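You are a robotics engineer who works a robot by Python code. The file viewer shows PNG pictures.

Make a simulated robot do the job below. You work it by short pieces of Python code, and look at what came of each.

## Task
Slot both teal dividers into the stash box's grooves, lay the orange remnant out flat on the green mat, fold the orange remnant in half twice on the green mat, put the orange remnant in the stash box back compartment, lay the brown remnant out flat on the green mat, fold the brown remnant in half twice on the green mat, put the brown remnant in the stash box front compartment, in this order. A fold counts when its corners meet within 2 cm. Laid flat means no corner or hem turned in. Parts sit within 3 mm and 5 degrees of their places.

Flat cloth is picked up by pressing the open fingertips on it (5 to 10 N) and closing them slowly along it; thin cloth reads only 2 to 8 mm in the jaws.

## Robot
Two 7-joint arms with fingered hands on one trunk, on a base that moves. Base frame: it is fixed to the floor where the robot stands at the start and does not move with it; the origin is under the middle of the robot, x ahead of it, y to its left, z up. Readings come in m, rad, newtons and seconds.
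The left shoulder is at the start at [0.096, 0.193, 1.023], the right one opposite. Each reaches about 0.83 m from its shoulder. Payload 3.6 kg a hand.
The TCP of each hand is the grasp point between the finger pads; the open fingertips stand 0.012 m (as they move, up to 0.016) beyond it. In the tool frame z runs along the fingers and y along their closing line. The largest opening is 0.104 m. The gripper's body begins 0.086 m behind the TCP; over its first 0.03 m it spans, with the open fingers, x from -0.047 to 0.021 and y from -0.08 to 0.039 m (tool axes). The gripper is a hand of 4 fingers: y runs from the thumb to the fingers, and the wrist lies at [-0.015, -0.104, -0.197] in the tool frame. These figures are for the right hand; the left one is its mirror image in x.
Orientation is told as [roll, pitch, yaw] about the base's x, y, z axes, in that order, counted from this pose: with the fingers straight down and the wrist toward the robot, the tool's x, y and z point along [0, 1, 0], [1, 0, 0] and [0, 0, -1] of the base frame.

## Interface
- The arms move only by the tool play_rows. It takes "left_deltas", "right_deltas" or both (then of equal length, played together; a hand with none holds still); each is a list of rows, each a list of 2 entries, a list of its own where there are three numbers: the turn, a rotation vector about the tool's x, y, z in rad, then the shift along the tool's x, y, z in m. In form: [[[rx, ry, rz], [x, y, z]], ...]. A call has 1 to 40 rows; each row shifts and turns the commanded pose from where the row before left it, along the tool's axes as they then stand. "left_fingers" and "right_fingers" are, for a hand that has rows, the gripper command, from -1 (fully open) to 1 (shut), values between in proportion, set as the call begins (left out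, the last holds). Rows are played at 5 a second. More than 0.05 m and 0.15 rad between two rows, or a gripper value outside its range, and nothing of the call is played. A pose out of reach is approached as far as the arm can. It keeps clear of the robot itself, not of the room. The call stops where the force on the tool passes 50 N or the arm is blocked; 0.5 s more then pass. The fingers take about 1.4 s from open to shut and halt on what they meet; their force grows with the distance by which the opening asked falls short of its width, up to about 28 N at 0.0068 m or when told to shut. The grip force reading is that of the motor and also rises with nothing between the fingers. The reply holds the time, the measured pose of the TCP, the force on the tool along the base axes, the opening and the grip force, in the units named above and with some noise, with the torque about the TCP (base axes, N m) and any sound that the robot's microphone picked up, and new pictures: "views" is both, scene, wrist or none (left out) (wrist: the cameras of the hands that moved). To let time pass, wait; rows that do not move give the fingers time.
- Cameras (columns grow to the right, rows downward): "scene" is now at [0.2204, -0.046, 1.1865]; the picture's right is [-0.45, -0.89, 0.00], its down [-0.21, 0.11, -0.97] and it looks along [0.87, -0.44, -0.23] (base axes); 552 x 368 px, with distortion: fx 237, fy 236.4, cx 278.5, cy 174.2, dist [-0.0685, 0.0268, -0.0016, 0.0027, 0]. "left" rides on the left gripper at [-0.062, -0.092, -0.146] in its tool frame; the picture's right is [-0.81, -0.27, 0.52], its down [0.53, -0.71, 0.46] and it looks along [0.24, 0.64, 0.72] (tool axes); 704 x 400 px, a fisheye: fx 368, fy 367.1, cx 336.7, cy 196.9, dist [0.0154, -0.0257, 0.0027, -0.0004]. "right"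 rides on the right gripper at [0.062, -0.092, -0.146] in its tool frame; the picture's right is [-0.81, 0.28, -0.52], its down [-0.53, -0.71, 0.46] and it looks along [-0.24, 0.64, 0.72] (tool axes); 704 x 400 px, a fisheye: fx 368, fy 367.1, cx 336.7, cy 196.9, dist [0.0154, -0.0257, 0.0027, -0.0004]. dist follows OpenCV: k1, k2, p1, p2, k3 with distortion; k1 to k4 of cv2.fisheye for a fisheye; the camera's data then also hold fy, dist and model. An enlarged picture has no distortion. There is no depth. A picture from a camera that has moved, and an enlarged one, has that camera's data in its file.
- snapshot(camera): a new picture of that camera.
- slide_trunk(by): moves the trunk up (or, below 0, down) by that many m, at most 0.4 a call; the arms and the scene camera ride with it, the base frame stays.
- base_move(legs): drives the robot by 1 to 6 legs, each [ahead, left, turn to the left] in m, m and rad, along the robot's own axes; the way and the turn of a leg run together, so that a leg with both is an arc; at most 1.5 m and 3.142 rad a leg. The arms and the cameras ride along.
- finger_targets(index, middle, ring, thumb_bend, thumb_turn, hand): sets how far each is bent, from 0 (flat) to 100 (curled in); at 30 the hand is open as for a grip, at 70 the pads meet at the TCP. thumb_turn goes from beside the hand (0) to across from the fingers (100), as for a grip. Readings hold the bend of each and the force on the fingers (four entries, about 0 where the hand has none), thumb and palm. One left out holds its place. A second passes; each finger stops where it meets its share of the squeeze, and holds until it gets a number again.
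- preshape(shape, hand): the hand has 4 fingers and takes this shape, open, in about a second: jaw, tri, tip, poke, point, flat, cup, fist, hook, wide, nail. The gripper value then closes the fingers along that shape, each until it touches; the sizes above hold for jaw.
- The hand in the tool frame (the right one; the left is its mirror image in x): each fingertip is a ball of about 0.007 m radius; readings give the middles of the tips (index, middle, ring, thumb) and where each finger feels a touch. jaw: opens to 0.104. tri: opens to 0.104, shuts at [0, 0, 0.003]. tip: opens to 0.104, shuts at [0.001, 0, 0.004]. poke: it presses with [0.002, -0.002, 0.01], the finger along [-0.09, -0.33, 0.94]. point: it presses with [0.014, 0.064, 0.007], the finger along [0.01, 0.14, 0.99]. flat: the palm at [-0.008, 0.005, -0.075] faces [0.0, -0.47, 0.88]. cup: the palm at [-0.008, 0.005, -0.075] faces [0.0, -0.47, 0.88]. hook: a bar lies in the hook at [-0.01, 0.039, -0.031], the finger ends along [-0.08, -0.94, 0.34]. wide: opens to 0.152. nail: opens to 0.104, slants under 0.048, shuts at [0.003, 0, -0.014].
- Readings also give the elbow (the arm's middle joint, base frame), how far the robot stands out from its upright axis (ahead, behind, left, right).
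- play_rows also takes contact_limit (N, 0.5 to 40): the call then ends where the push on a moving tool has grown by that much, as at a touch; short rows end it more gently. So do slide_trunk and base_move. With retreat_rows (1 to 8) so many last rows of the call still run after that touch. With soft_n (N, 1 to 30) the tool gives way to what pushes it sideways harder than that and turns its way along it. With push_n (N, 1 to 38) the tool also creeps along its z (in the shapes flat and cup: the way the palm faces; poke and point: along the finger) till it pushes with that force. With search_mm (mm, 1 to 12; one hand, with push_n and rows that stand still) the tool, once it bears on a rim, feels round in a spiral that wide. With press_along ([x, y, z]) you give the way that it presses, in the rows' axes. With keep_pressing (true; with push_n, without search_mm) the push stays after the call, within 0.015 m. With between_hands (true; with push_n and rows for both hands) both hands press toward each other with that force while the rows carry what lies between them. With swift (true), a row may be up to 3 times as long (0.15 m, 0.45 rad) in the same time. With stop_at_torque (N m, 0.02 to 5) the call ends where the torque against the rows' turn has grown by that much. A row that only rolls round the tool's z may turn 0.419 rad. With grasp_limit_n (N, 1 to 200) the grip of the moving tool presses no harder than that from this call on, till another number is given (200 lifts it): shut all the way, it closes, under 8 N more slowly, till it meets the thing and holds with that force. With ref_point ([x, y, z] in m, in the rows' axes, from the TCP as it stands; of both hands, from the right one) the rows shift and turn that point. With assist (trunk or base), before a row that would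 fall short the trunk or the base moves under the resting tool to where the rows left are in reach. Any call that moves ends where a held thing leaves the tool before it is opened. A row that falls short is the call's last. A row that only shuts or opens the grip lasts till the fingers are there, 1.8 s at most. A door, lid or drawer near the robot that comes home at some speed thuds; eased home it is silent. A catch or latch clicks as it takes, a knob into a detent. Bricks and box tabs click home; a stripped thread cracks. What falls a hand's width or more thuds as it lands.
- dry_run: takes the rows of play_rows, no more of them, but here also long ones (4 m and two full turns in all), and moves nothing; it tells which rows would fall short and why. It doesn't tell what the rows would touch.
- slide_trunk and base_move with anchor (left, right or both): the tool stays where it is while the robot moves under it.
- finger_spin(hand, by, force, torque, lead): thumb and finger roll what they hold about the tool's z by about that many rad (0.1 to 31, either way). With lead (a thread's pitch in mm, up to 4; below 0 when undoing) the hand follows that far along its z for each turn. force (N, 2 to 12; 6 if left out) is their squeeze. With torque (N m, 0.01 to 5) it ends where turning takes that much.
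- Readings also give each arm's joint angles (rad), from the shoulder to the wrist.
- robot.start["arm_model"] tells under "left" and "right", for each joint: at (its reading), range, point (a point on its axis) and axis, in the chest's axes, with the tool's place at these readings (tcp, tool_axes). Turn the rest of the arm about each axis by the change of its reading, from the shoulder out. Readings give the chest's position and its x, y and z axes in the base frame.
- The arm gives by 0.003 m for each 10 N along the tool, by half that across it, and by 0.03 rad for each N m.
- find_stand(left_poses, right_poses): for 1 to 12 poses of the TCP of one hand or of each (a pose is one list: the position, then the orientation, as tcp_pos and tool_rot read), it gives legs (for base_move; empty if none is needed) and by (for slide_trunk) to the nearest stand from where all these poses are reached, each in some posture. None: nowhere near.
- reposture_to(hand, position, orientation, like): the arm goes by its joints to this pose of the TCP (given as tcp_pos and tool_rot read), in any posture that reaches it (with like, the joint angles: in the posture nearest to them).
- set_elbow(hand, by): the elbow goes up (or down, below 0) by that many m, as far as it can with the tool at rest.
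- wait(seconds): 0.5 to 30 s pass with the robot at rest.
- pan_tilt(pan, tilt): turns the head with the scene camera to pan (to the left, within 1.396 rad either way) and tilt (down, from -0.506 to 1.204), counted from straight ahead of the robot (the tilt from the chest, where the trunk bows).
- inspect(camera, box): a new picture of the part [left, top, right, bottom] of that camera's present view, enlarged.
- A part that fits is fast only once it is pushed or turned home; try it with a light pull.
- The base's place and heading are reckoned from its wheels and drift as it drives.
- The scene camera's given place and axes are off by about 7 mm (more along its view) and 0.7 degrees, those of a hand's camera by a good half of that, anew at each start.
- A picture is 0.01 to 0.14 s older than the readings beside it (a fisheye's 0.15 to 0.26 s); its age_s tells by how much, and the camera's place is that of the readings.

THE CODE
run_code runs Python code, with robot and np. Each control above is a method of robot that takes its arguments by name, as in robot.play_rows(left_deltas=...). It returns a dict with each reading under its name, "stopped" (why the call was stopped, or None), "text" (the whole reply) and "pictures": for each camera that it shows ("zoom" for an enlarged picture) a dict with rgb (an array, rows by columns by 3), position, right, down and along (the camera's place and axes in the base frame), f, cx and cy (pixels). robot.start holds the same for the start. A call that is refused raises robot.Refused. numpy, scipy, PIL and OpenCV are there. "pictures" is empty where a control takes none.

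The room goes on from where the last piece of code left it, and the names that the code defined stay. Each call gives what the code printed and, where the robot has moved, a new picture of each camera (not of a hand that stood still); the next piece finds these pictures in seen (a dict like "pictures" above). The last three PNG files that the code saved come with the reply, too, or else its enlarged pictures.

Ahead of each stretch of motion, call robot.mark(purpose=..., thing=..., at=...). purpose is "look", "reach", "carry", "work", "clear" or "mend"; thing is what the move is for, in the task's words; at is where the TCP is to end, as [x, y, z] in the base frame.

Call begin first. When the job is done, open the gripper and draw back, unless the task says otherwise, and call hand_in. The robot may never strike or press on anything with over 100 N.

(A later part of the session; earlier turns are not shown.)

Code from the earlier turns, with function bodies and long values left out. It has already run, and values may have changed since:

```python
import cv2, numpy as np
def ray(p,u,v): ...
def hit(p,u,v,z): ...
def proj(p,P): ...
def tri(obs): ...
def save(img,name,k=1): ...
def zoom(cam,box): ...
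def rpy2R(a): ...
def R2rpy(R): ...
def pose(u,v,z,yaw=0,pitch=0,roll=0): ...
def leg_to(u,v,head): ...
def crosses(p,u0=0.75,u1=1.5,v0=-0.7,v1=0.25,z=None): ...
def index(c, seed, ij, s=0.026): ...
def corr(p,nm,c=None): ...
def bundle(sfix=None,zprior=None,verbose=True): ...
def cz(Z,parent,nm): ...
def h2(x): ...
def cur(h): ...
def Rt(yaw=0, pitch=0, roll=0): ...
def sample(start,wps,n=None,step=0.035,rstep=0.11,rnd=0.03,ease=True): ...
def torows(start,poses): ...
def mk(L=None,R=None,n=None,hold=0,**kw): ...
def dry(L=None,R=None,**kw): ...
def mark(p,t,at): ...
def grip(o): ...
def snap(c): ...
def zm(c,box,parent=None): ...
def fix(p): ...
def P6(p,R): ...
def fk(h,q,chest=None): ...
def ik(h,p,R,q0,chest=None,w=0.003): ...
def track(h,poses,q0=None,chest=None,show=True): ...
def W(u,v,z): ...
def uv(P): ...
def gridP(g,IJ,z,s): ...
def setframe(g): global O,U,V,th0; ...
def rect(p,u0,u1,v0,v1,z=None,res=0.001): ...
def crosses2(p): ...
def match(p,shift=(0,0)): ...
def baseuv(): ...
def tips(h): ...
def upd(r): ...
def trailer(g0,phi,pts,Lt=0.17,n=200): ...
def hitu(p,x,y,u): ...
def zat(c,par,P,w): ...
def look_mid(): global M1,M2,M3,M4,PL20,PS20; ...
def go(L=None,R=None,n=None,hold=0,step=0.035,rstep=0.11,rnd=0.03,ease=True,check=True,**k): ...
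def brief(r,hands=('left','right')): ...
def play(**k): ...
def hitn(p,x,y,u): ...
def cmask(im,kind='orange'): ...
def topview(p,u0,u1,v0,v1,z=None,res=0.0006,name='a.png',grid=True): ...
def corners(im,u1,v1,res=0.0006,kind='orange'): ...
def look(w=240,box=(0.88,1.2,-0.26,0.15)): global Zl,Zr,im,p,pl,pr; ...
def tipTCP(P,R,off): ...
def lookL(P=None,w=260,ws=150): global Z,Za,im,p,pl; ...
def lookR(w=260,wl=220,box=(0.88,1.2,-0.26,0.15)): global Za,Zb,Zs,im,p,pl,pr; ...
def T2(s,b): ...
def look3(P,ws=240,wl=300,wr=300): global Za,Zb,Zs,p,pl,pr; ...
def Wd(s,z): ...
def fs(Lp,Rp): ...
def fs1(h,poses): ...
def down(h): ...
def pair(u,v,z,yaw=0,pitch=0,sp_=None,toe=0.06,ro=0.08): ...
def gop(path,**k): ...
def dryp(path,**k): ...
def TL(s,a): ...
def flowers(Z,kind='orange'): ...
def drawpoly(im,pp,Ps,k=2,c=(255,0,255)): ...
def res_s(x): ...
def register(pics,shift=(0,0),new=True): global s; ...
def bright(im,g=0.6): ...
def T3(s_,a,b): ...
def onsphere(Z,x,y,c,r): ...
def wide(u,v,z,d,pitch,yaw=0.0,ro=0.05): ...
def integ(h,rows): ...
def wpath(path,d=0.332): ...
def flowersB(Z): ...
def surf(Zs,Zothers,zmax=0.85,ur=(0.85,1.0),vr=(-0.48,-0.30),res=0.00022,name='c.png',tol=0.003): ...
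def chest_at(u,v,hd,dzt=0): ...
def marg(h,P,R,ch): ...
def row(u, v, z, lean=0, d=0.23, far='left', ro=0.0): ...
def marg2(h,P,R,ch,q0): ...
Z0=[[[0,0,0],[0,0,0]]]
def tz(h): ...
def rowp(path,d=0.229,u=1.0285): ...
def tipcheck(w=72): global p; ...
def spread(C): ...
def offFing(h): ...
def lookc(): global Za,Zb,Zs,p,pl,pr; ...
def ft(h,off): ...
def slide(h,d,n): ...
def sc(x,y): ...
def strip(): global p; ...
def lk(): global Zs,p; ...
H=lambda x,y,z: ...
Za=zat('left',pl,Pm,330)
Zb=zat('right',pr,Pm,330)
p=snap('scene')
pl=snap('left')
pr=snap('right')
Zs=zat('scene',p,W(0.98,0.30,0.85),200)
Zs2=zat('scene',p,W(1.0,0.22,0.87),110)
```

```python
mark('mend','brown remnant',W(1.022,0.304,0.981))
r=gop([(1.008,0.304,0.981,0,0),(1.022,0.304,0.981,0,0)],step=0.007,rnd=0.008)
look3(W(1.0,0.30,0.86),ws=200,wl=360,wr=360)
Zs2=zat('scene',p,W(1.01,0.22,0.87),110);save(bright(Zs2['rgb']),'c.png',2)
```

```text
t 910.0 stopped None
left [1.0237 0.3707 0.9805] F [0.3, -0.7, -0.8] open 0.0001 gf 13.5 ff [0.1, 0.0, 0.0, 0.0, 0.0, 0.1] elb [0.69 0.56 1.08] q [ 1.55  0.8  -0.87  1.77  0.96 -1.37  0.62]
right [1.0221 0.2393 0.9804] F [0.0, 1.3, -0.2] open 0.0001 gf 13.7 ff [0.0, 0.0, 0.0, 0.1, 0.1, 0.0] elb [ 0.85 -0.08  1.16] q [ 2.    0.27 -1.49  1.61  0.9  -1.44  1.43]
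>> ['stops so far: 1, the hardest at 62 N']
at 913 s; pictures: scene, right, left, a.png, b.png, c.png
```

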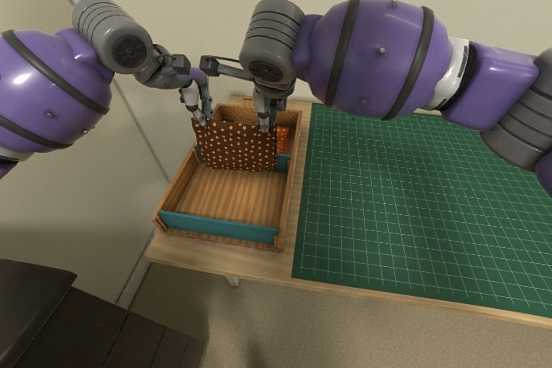

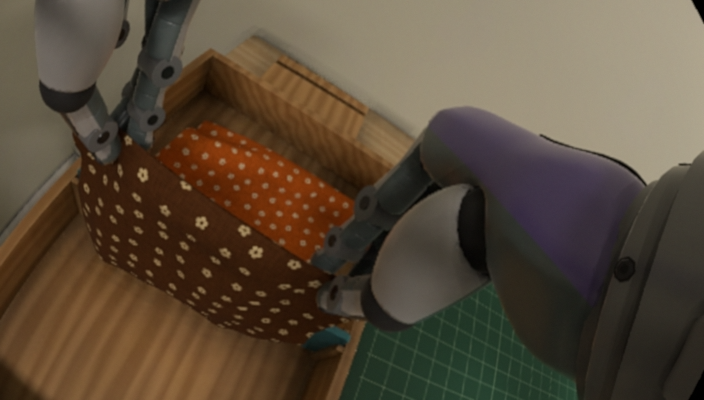

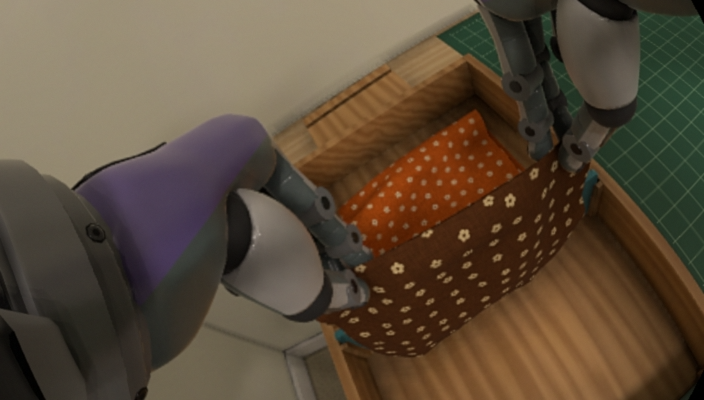

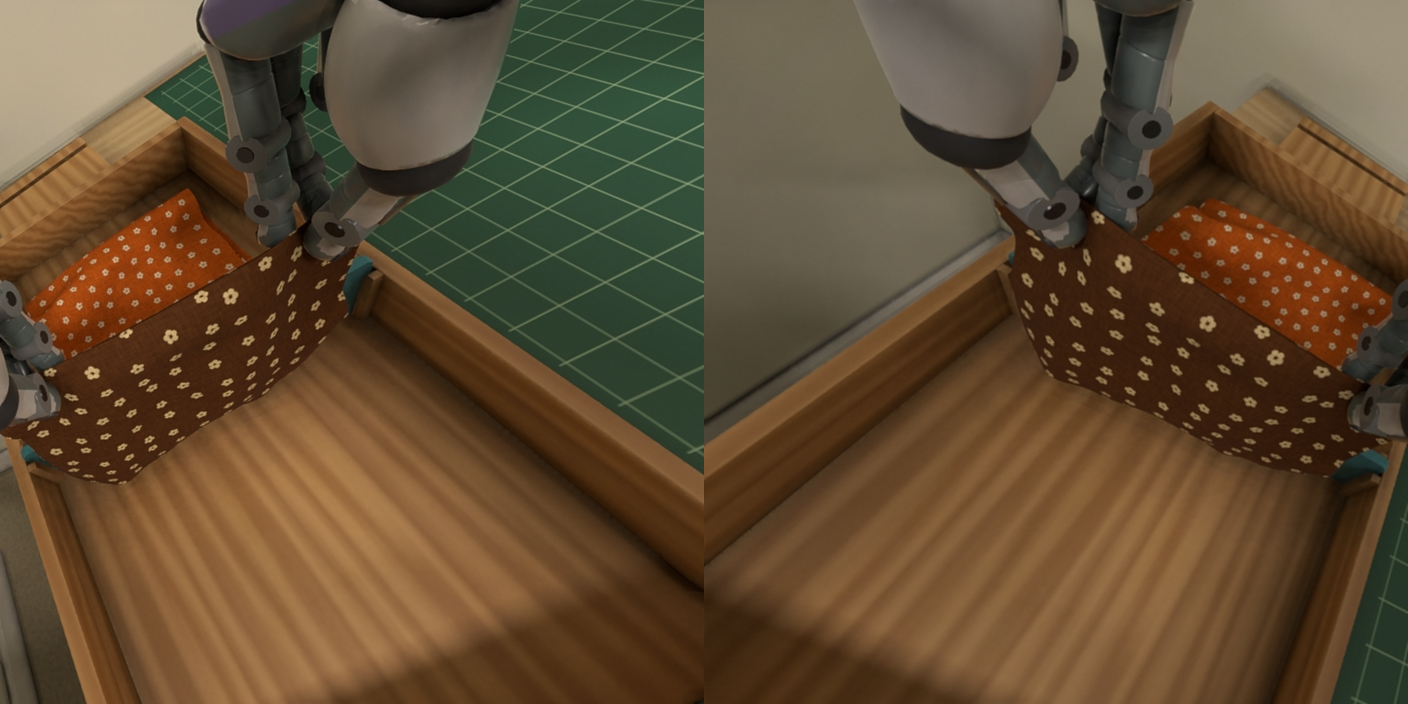

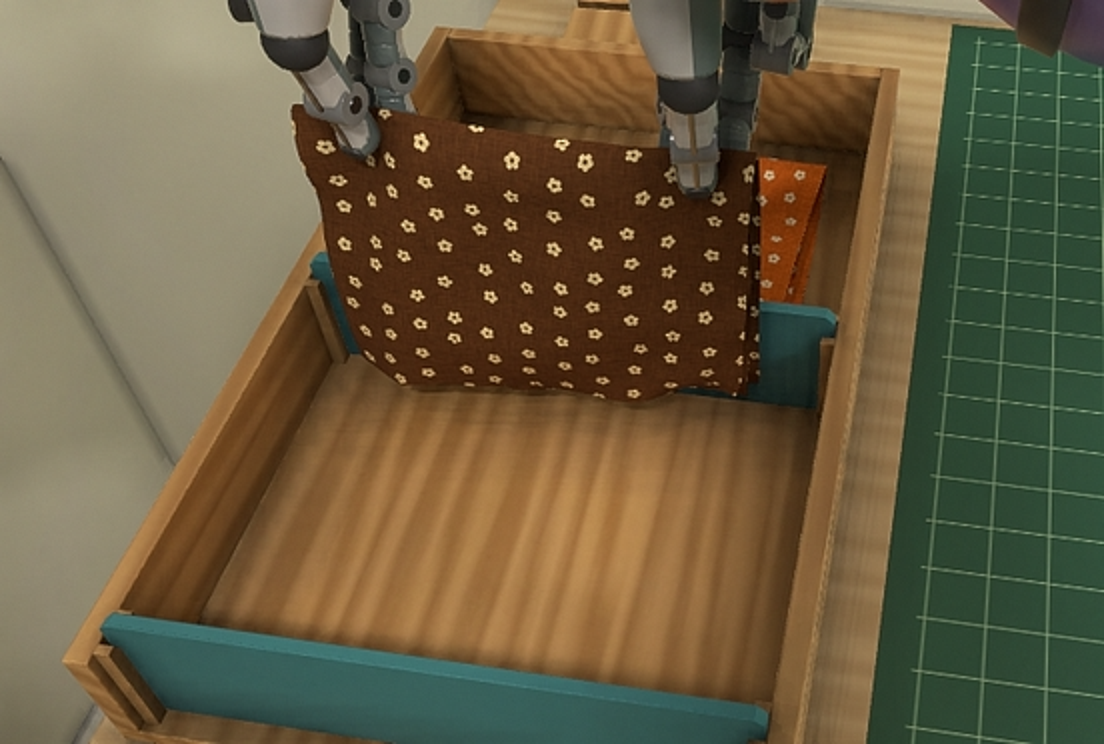

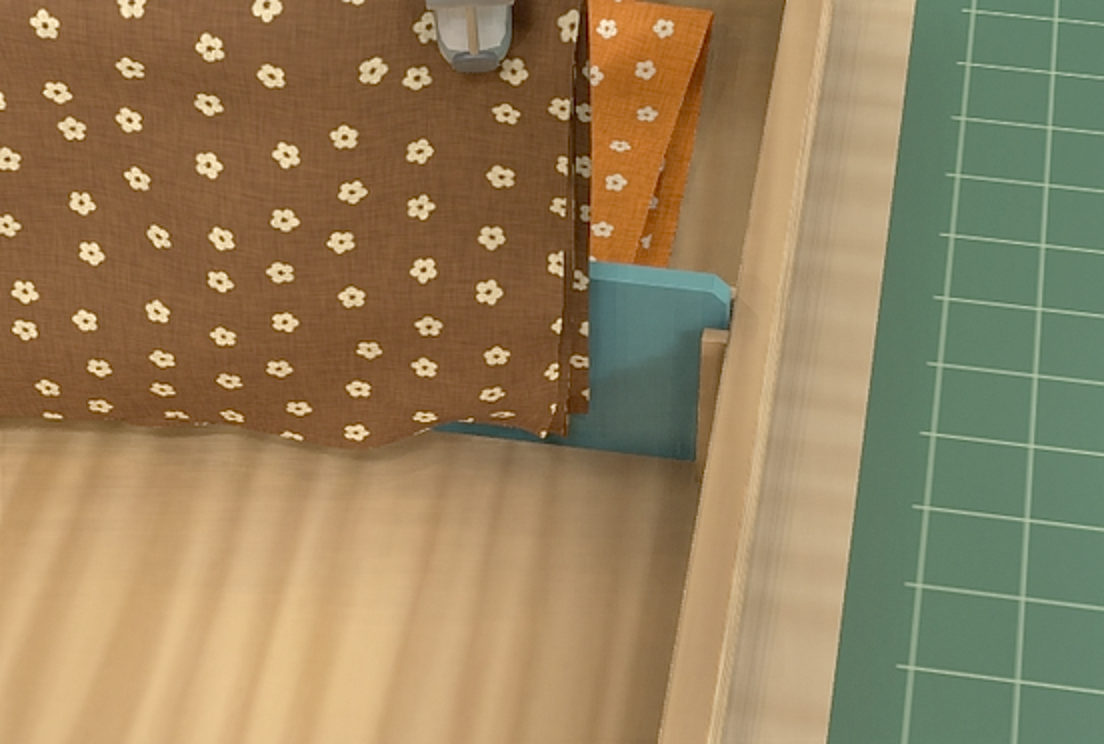

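```python
print(T3((633,396),(270,385),(1218,446)),T3((402,380),(134,474),(1055,372)))
print(TL((633,402),(268,391)),TL((746,398),(345,318)))
print(tips('left'),tips('right'))
```

```text
(array([1.0001, 0.2691, 0.854 ]), [0.0017, 0.005, 0.0045]) (array([0.9927, 0.3699, 0.8559]), [0.004, 0.0045, 0.0013])
(array([0.9998, 0.2681, 0.8494]), [0.0017, 0.0017]) (array([1.0064, 0.213 , 0.8614]), [0.0083, 0.0083])
tips uv [[1.0253, 0.3606, 0.9772], [1.027, 0.3758, 0.975], [1.0213, 0.4016, 1.0441], [1.0117, 0.3713, 0.9767]]
tips uv [[1.0223, 0.2499, 0.977], [1.0235, 0.2286, 0.9744], [1.0198, 0.2087, 1.0446], [1.0093, 0.2389, 0.9762]]
None None
at 913 s; pictures: none, as the robot has not moved
```

```python
mark('carry','brown remnant',W(0.915,0.304,0.895))
r=gop([(1.028,0.304,0.961,0,0),(1.003,0.304,0.957,0,0),(0.98,0.304,0.952,0,0),(0.958,0.304,0.940,0,0),(0.933,0.304,0.916,0,0),(0.916,0.304,0.895,0,0)],step=0.007,rnd=0.008)
look3(W(0.97,0.30,0.84),ws=200,wl=360,wr=360)
```

```text
t 918.9 stopped None
left [0.914  0.3694 0.8959] F [0.5, 0.5, -0.4] open 0.0001 gf 14.1 ff [0.0, 0.0, 0.1, 0.0, 0.1, 0.0] elb [0.61 0.6  1.06] q [ 1.21  1.06 -0.88  2.17  0.81 -1.21  0.86]
right [0.9151 0.2372 0.8943] F [0.3, 0.9, 0.0] open 0.0001 gf 14.0 ff [0.0, 0.0, 0.0, 0.0, 0.0, 0.0] elb [ 0.84 -0.09  1.11] q [ 1.84  0.3  -1.63  1.96  0.68 -1.56  1.75]
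>> ['stops so far: 1, the hardest at 62 N']
at 919 s; pictures: scene, right, left, a.png, b.png
```

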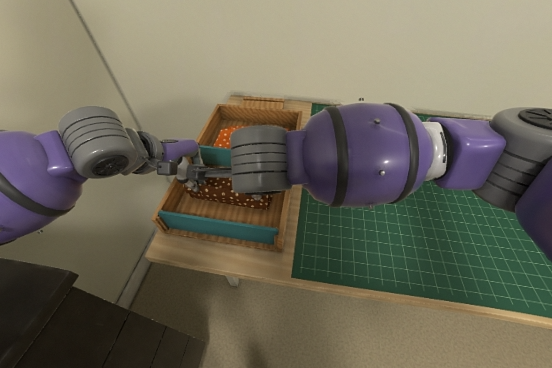

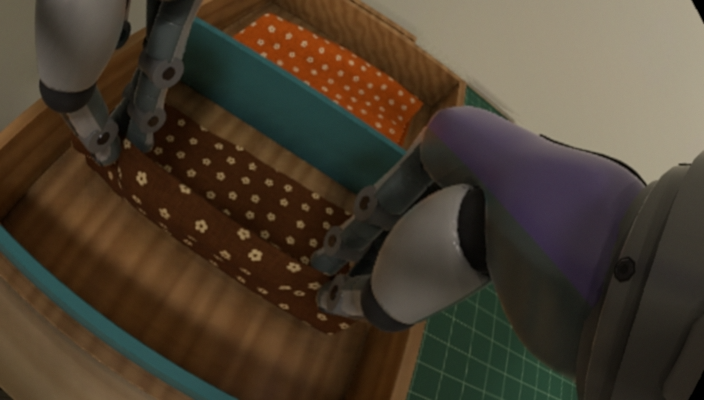

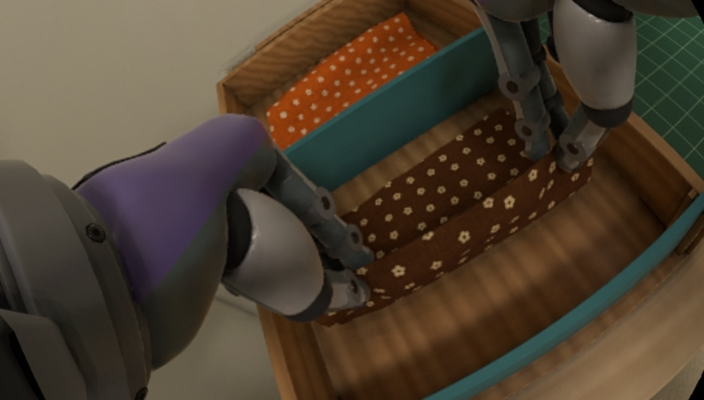

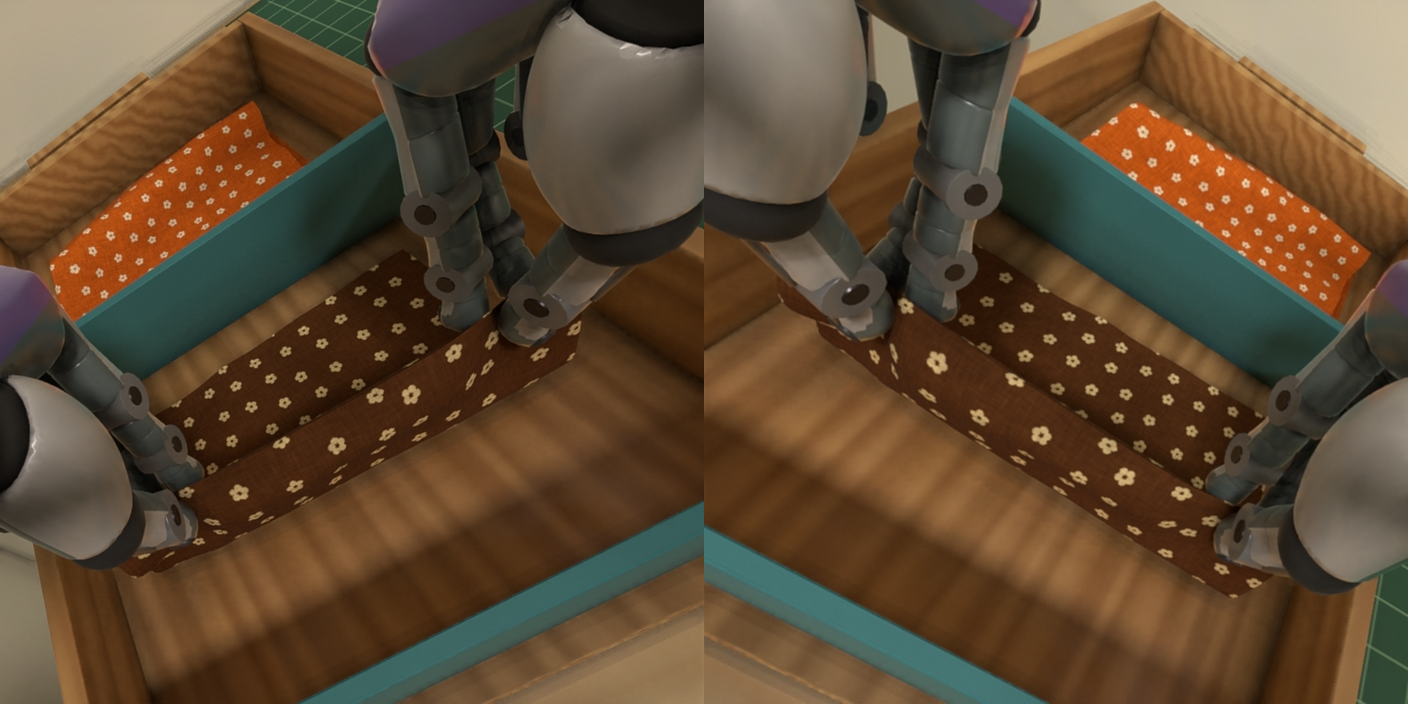

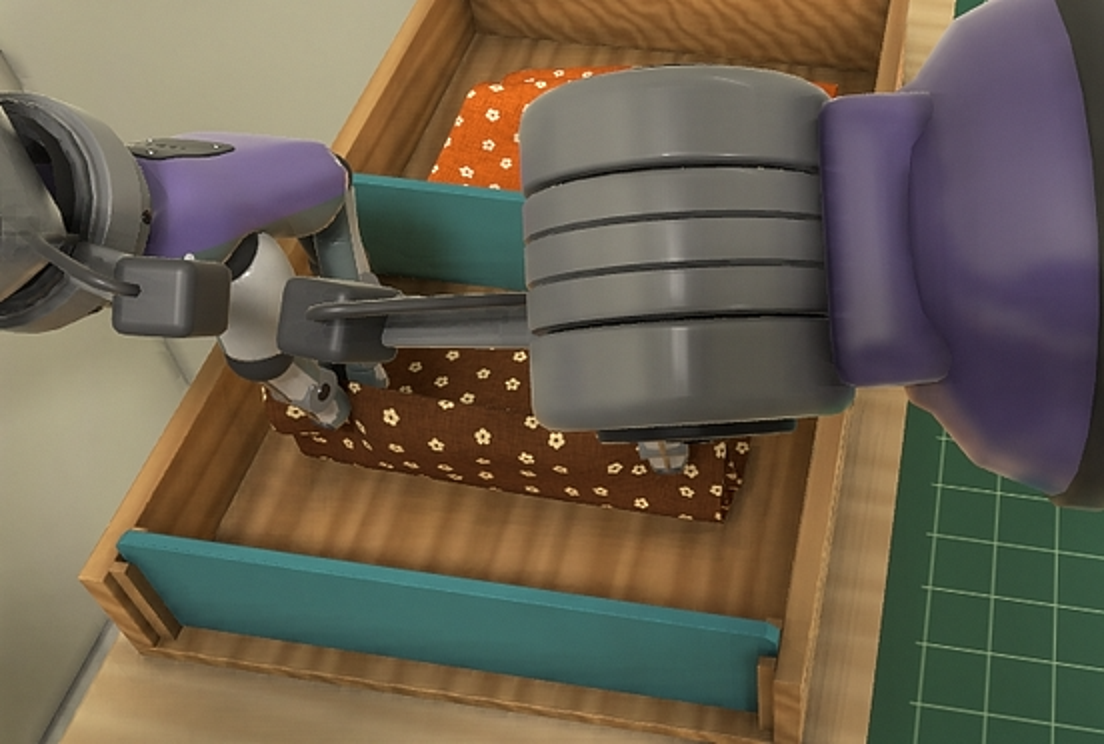

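```python
print('end R',uv(hit(Za,403,250,0.836)),'end mid',uv(hit(Za,280,328,0.836)),uv(hit(Zb,1100-704,317,0.836)),'end L',uv(hit(Zb,985-704,250,0.836)))
print('bend',T3((722,520),(575,355),(1238,598)),T3((300,455),(150,575),(822,335)))
def hitv(pic,x,y,v):
    a=uv(hit(pic,x,y,0.8));b=uv(hit(pic,x,y,0.9));t=(v-a[1])/(b[1]-a[1]);return (a+t*(b-a))
Tr=uv(cur('right')[0])
for q in [(530,347),(565,325),(600,292),(635,266),(680,250),(703,228)]: print(q,(hitv(Za,*q,0.245)-Tr).round(3))
print('front divider top far edge',uv(hit(Za,703,503,0.888)),uv(hit(Za,305,700,0.888)),uv(hit(Zb,1,527,0.888)))
```

```text
end R [0.9949 0.2154 0.836 ] end mid [0.9949 0.2884 0.836 ] [0.9934 0.3239 0.836 ] end L [0.9902 0.3854 0.836 ]
bend (array([0.8954, 0.2147, 0.8555]), [0.0005, 0.0015, 0.0019]) (array([0.9189, 0.4079, 0.823 ]), [0.0018, 0.0016, 0.0023])
(530, 347) [-0.028  0.008  0.003]
(565, 325) [-0.036  0.008  0.023]
(600, 292) [-0.042  0.008  0.042]
(635, 266) [-0.047  0.008  0.055]
(680, 250) [-0.053  0.008  0.064]
(703, 228) [-0.055  0.008  0.07 ]
front divider top far edge [0.8349 0.2442 0.888 ] [0.8362 0.355  0.888 ] [0.8363 0.3499 0.888 ]
at 919 s; pictures: none, as the robot has not moved
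```

```python
mark('carry','brown remnant',W(0.885,0.304,0.864))
r=gop([(0.896,0.304,0.878,0,0),(0.885,0.304,0.864,0,0)],step=0.005,rnd=0.008,contact_limit=4)
look3(W(0.93,0.30,0.84),ws=200,wl=360,wr=360)
```

```text
t 921.6 stopped None
left [0.8864 0.3691 0.8629] F [0.5, 0.0, 0.6] open 0.0001 gf 14.3 ff [0.1, 0.0, 0.0, 0.0, 0.0, 0.0] elb [0.58 0.61 1.06] q [ 1.09  1.12 -0.9   2.24  0.69 -1.14  0.93]
right [0.8845 0.2397 0.8641] F [-0.8, 0.5, 0.1] open 0.0001 gf 14.1 ff [0.0, 0.0, 0.1, 0.0, 0.0, 0.0] elb [ 0.84 -0.08  1.09] q [ 1.78  0.27 -1.7   2.01  0.6  -1.59  1.84]
>> ['stops so far: 1, the hardest at 62 N']
at 922 s; pictures: scene, right, left, a.png, b.png
```

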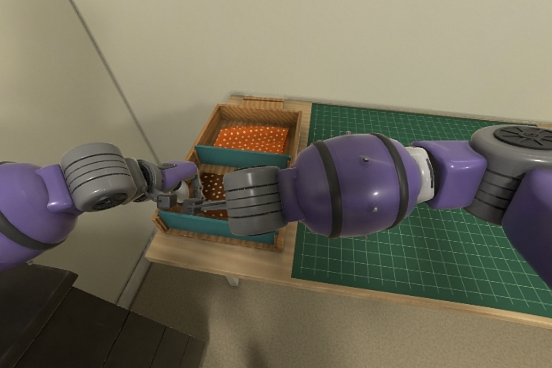

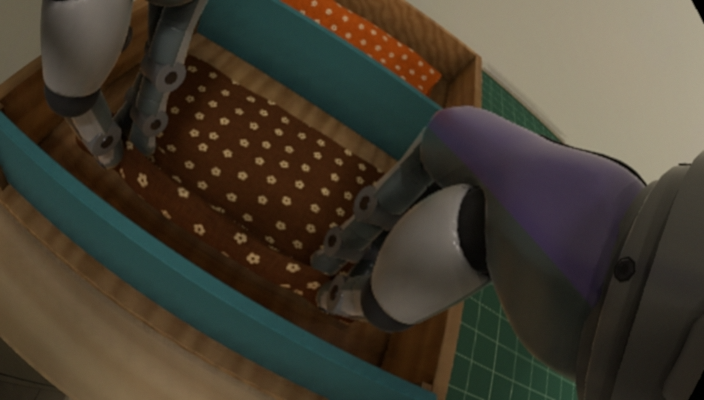

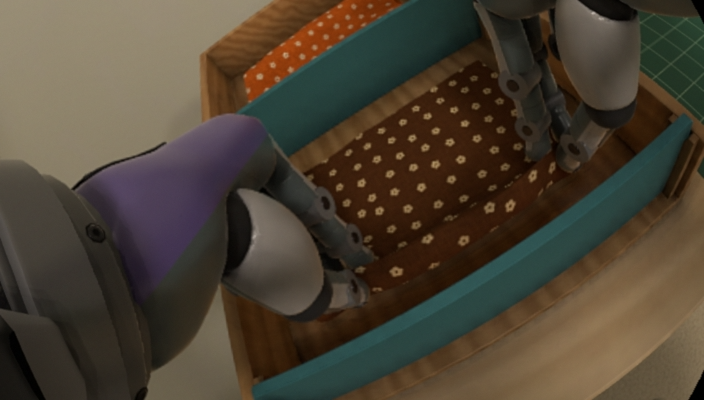

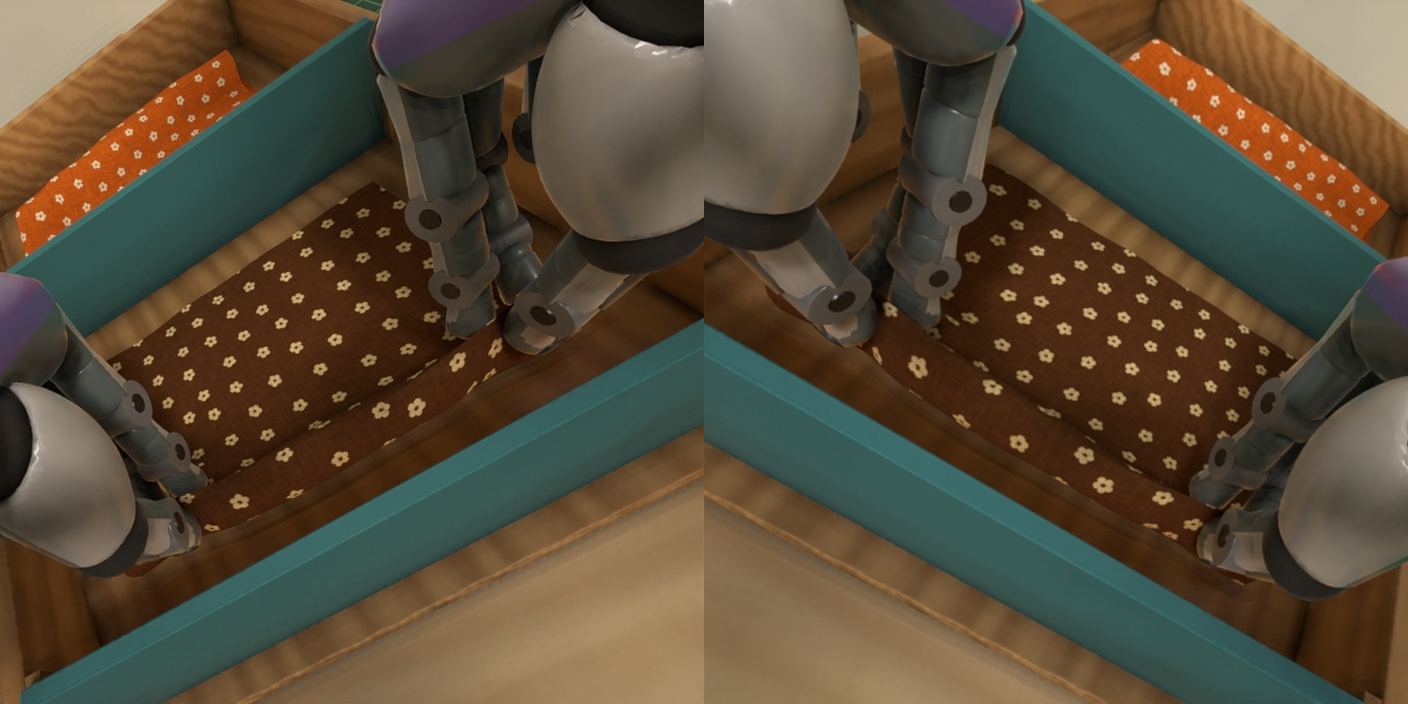

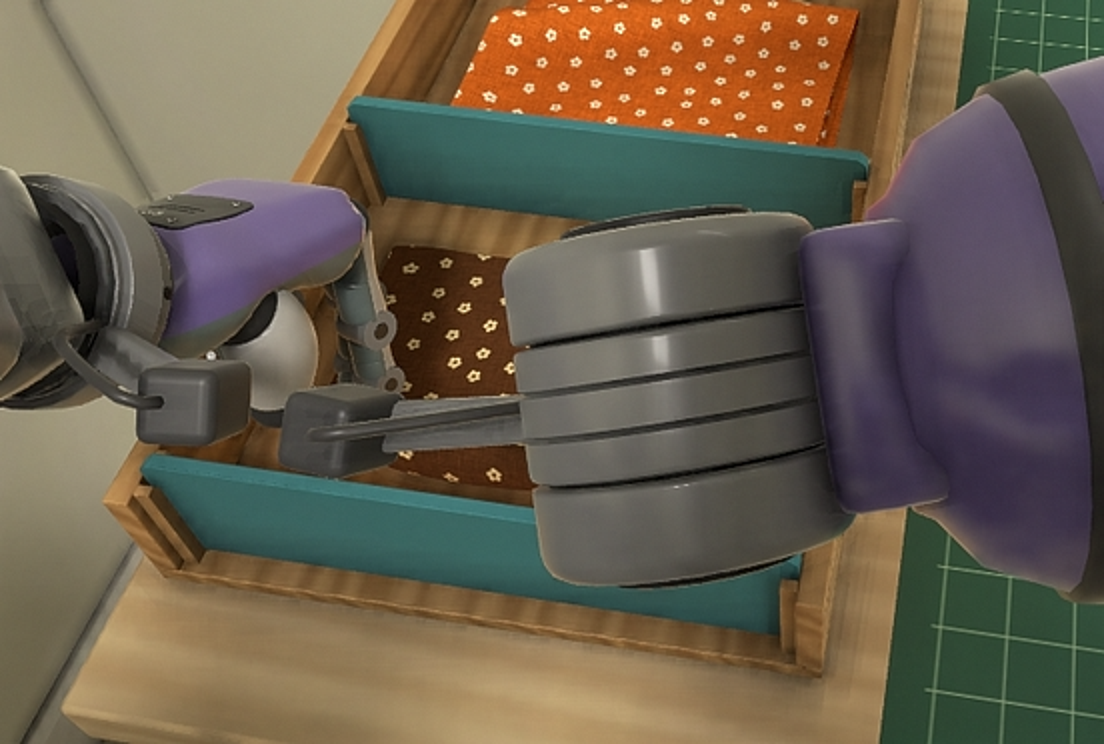

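```python
mark('clear','brown remnant',W(0.885,0.304,0.96))
r=play(left_deltas=Z0*3,right_deltas=Z0*3,left_fingers=grip(0.016),right_fingers=grip(0.016),contact_limit=4)
look3(W(0.93,0.30,0.84),ws=200,wl=360,wr=360)
```

```text
t 923.0 stopped None
left [0.8866 0.369  0.8631] F [0.3, 0.5, 0.0] open 0.018 gf 0.0 ff [0.0, 0.1, 0.0, 0.0, 0.1, 0.0] elb [0.58 0.61 1.06] q [ 1.09  1.12 -0.9   2.24  0.7  -1.14  0.93]
right [0.8845 0.2397 0.8642] F [-0.1, -0.2, 0.1] open 0.0167 gf 0.0 ff [0.0, 0.1, 0.0, 0.0, 0.0, 0.1] elb [ 0.84 -0.08  1.09] q [ 1.78  0.27 -1.7   2.01  0.6  -1.59  1.84]
>> ['stops so far: 1, the hardest at 62 N']
at 923 s; pictures: scene, right, left, a.png, b.png
```

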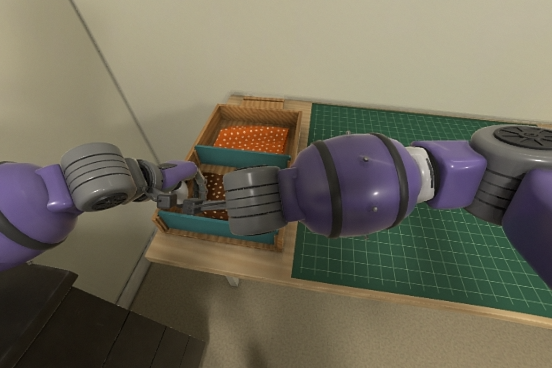

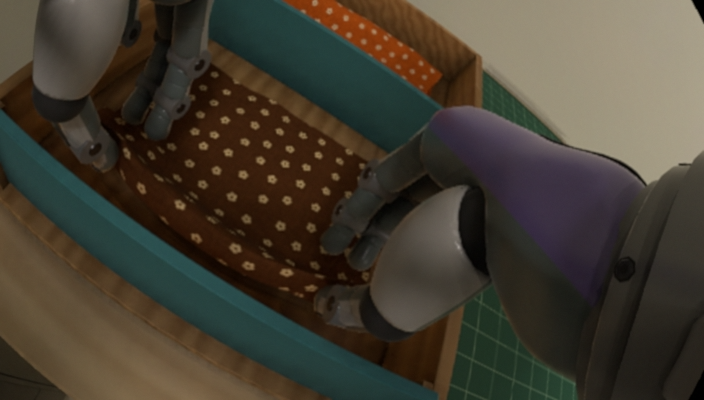

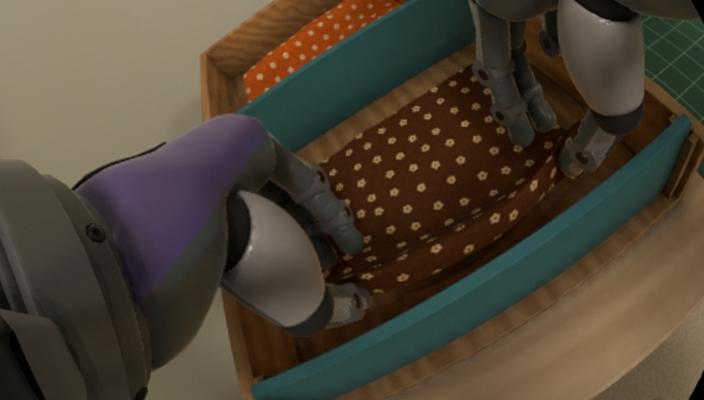

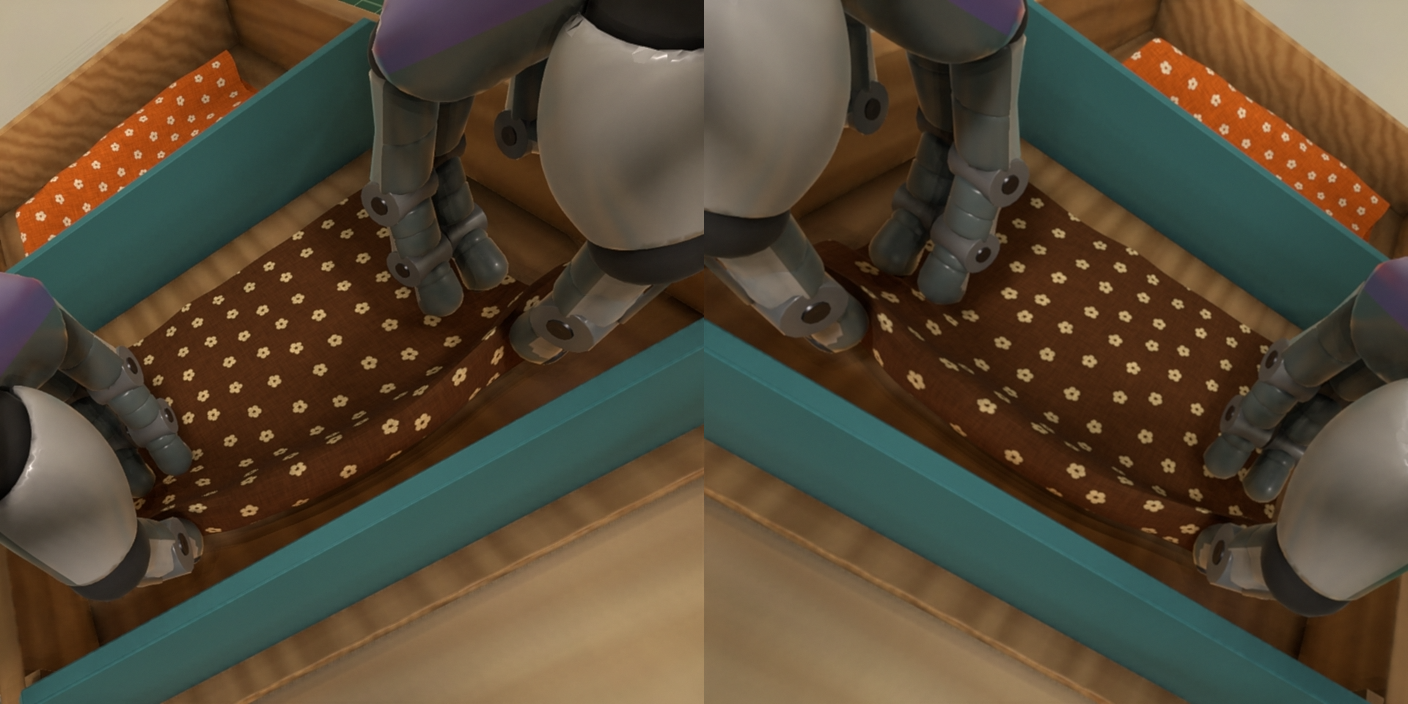

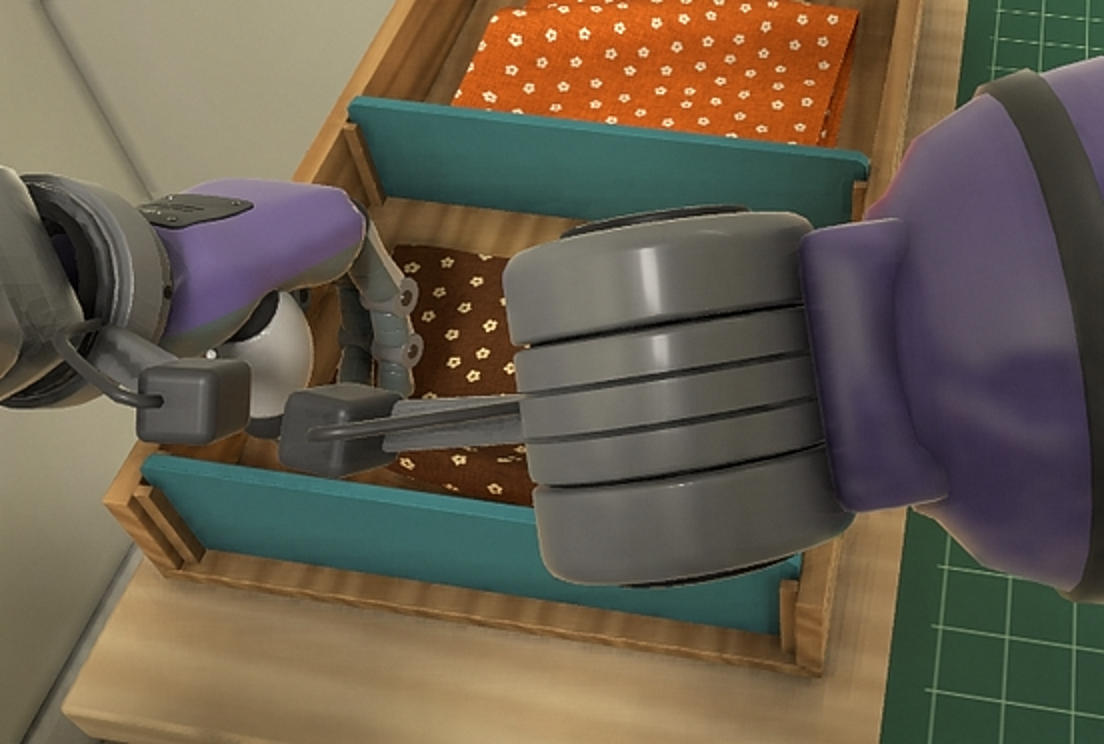

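```python
r=gop([(0.885,0.304,0.885,0,0),(0.880,0.304,0.91,0,0)],step=0.008,rnd=0.008,contact_limit=4)
r=gop([(0.885,0.304,0.975,0,0)],step=0.025)
look3(W(0.93,0.30,0.84),ws=200,wl=360,wr=360)
```

```text
t 925.5 stopped None
left [0.88   0.3693 0.9099] F [-0.4, 0.7, 1.5] open 0.018 gf 0.0 ff [0.0, 0.0, 0.1, 0.0, 0.0, 0.0] elb [0.58 0.62 1.08] q [ 1.18  1.17 -0.86  2.32  0.82 -1.21  0.94]
right [0.8808 0.2378 0.9095] F [0.0, -0.3, 0.1] open 0.017 gf 0.0 ff [0.0, 0.0, 0.0, 0.0, 0.0, 0.0] elb [ 0.85 -0.08  1.11] q [ 1.85  0.27 -1.63  2.07  0.7  -1.67  1.84]
>> ['stops so far: 1, the hardest at 62 N']
t 926.8 stopped None
left [0.8837 0.3713 0.9747] F [-0.2, -0.8, -0.6] open 0.018 gf 0.0 ff [0.0, 0.1, 0.0, 0.1, 0.0, 0.0] elb [0.6  0.62 1.1 ] q [ 1.34  1.15 -0.78  2.33  1.   -1.38  0.9 ]
right [0.8859 0.2372 0.9761] F [0.3, -0.1, -0.3] open 0.0171 gf 0.0 ff [0.0, 0.0, 0.1, 0.0, 0.0, 0.0] elb [ 0.85 -0.08  1.15] q [ 1.95  0.27 -1.49  2.08  0.87 -1.74  1.78]
>> ['stops so far: 1, the hardest at 62 N']
at 927 s; pictures: scene, right, left, a.png, b.png
```

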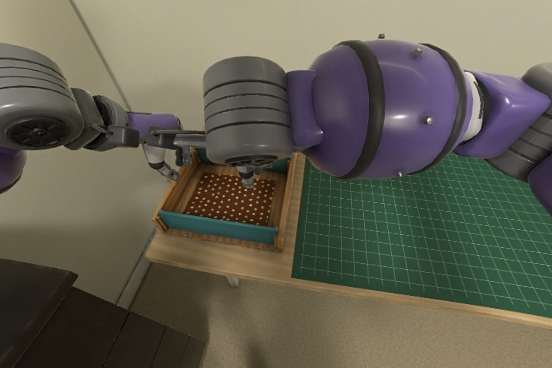

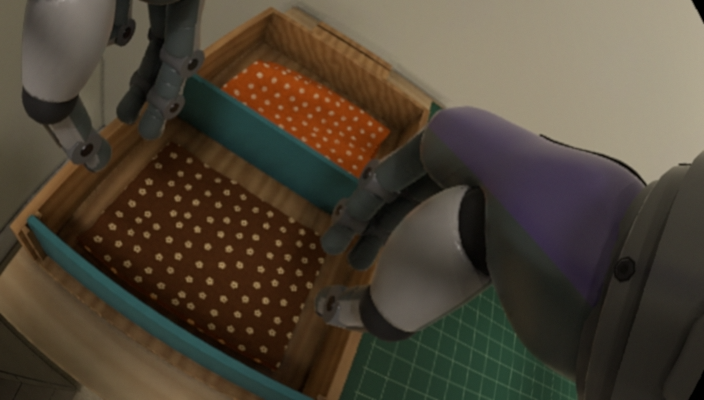

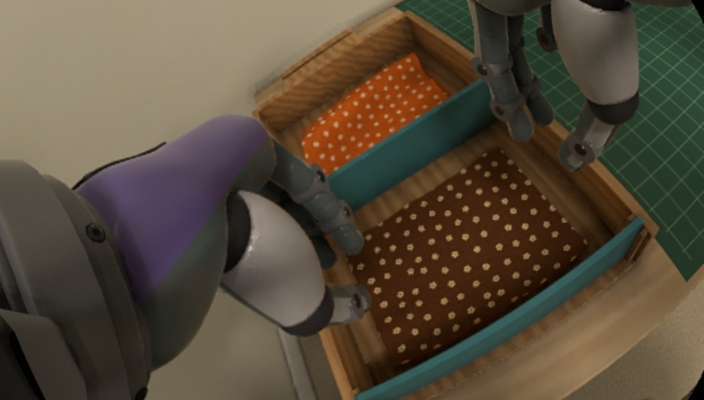

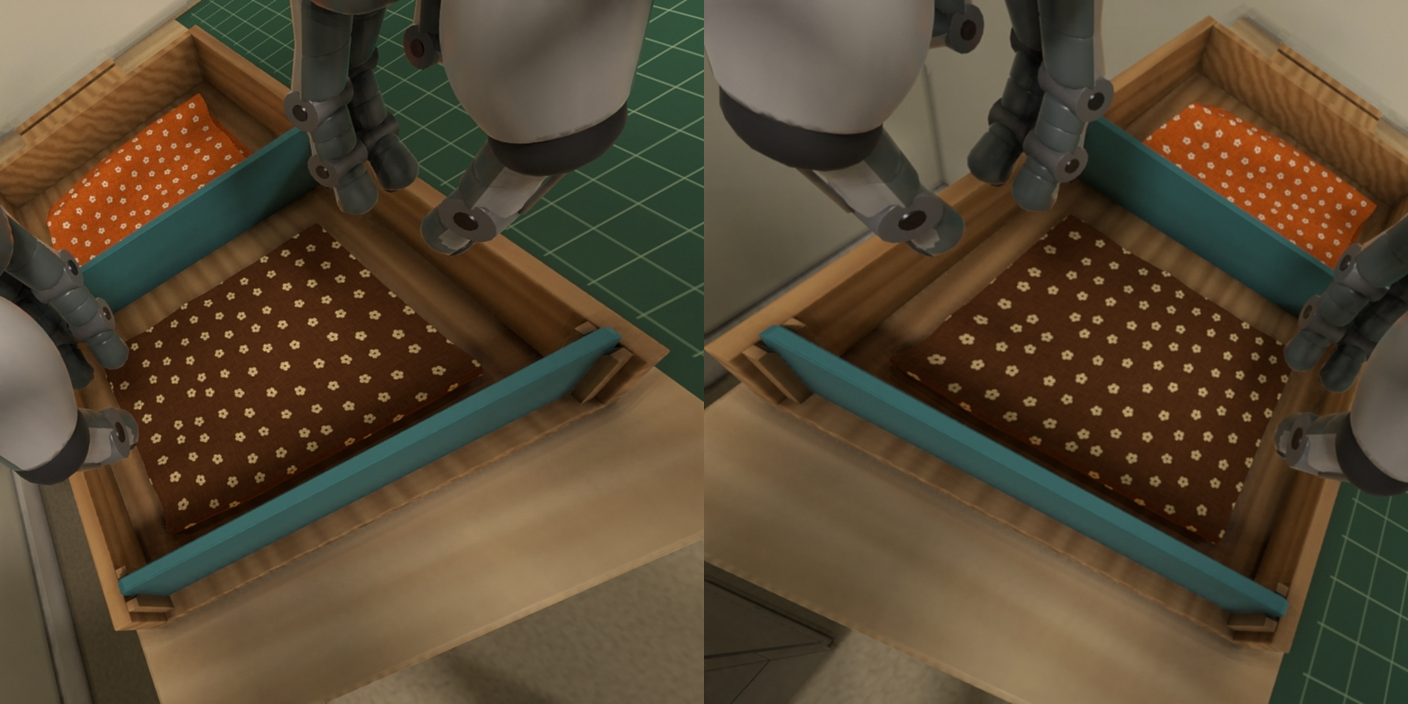

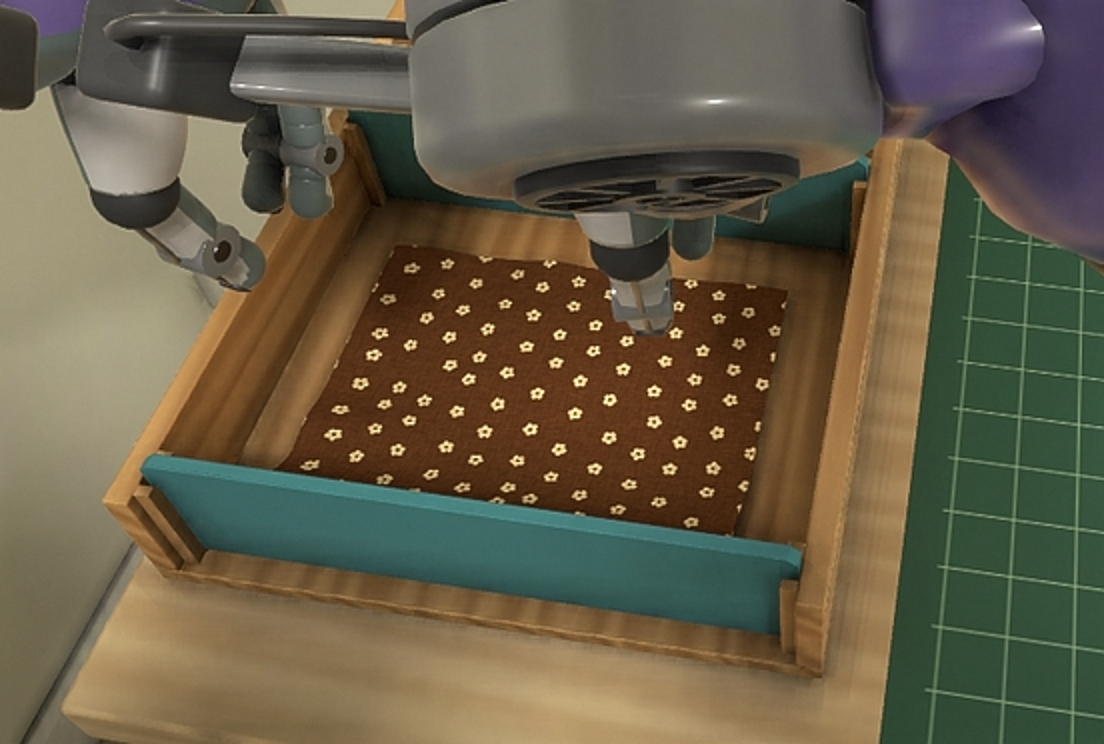

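```python
Pc=W(0.975,0.225,0.835)
Zs=zat('scene',p,Pc,70);save(bright(Zs['rgb']),'b.png',2)
Za=zat('left',pl,Pc,120);Zb=zat('right',pr,W(0.94,0.22,0.835),160);save(np.hstack([bright(Za['rgb']),bright(Zb['rgb'])]),'a.png')
```

```text
at 927 s; pictures: b.png, a.png
```

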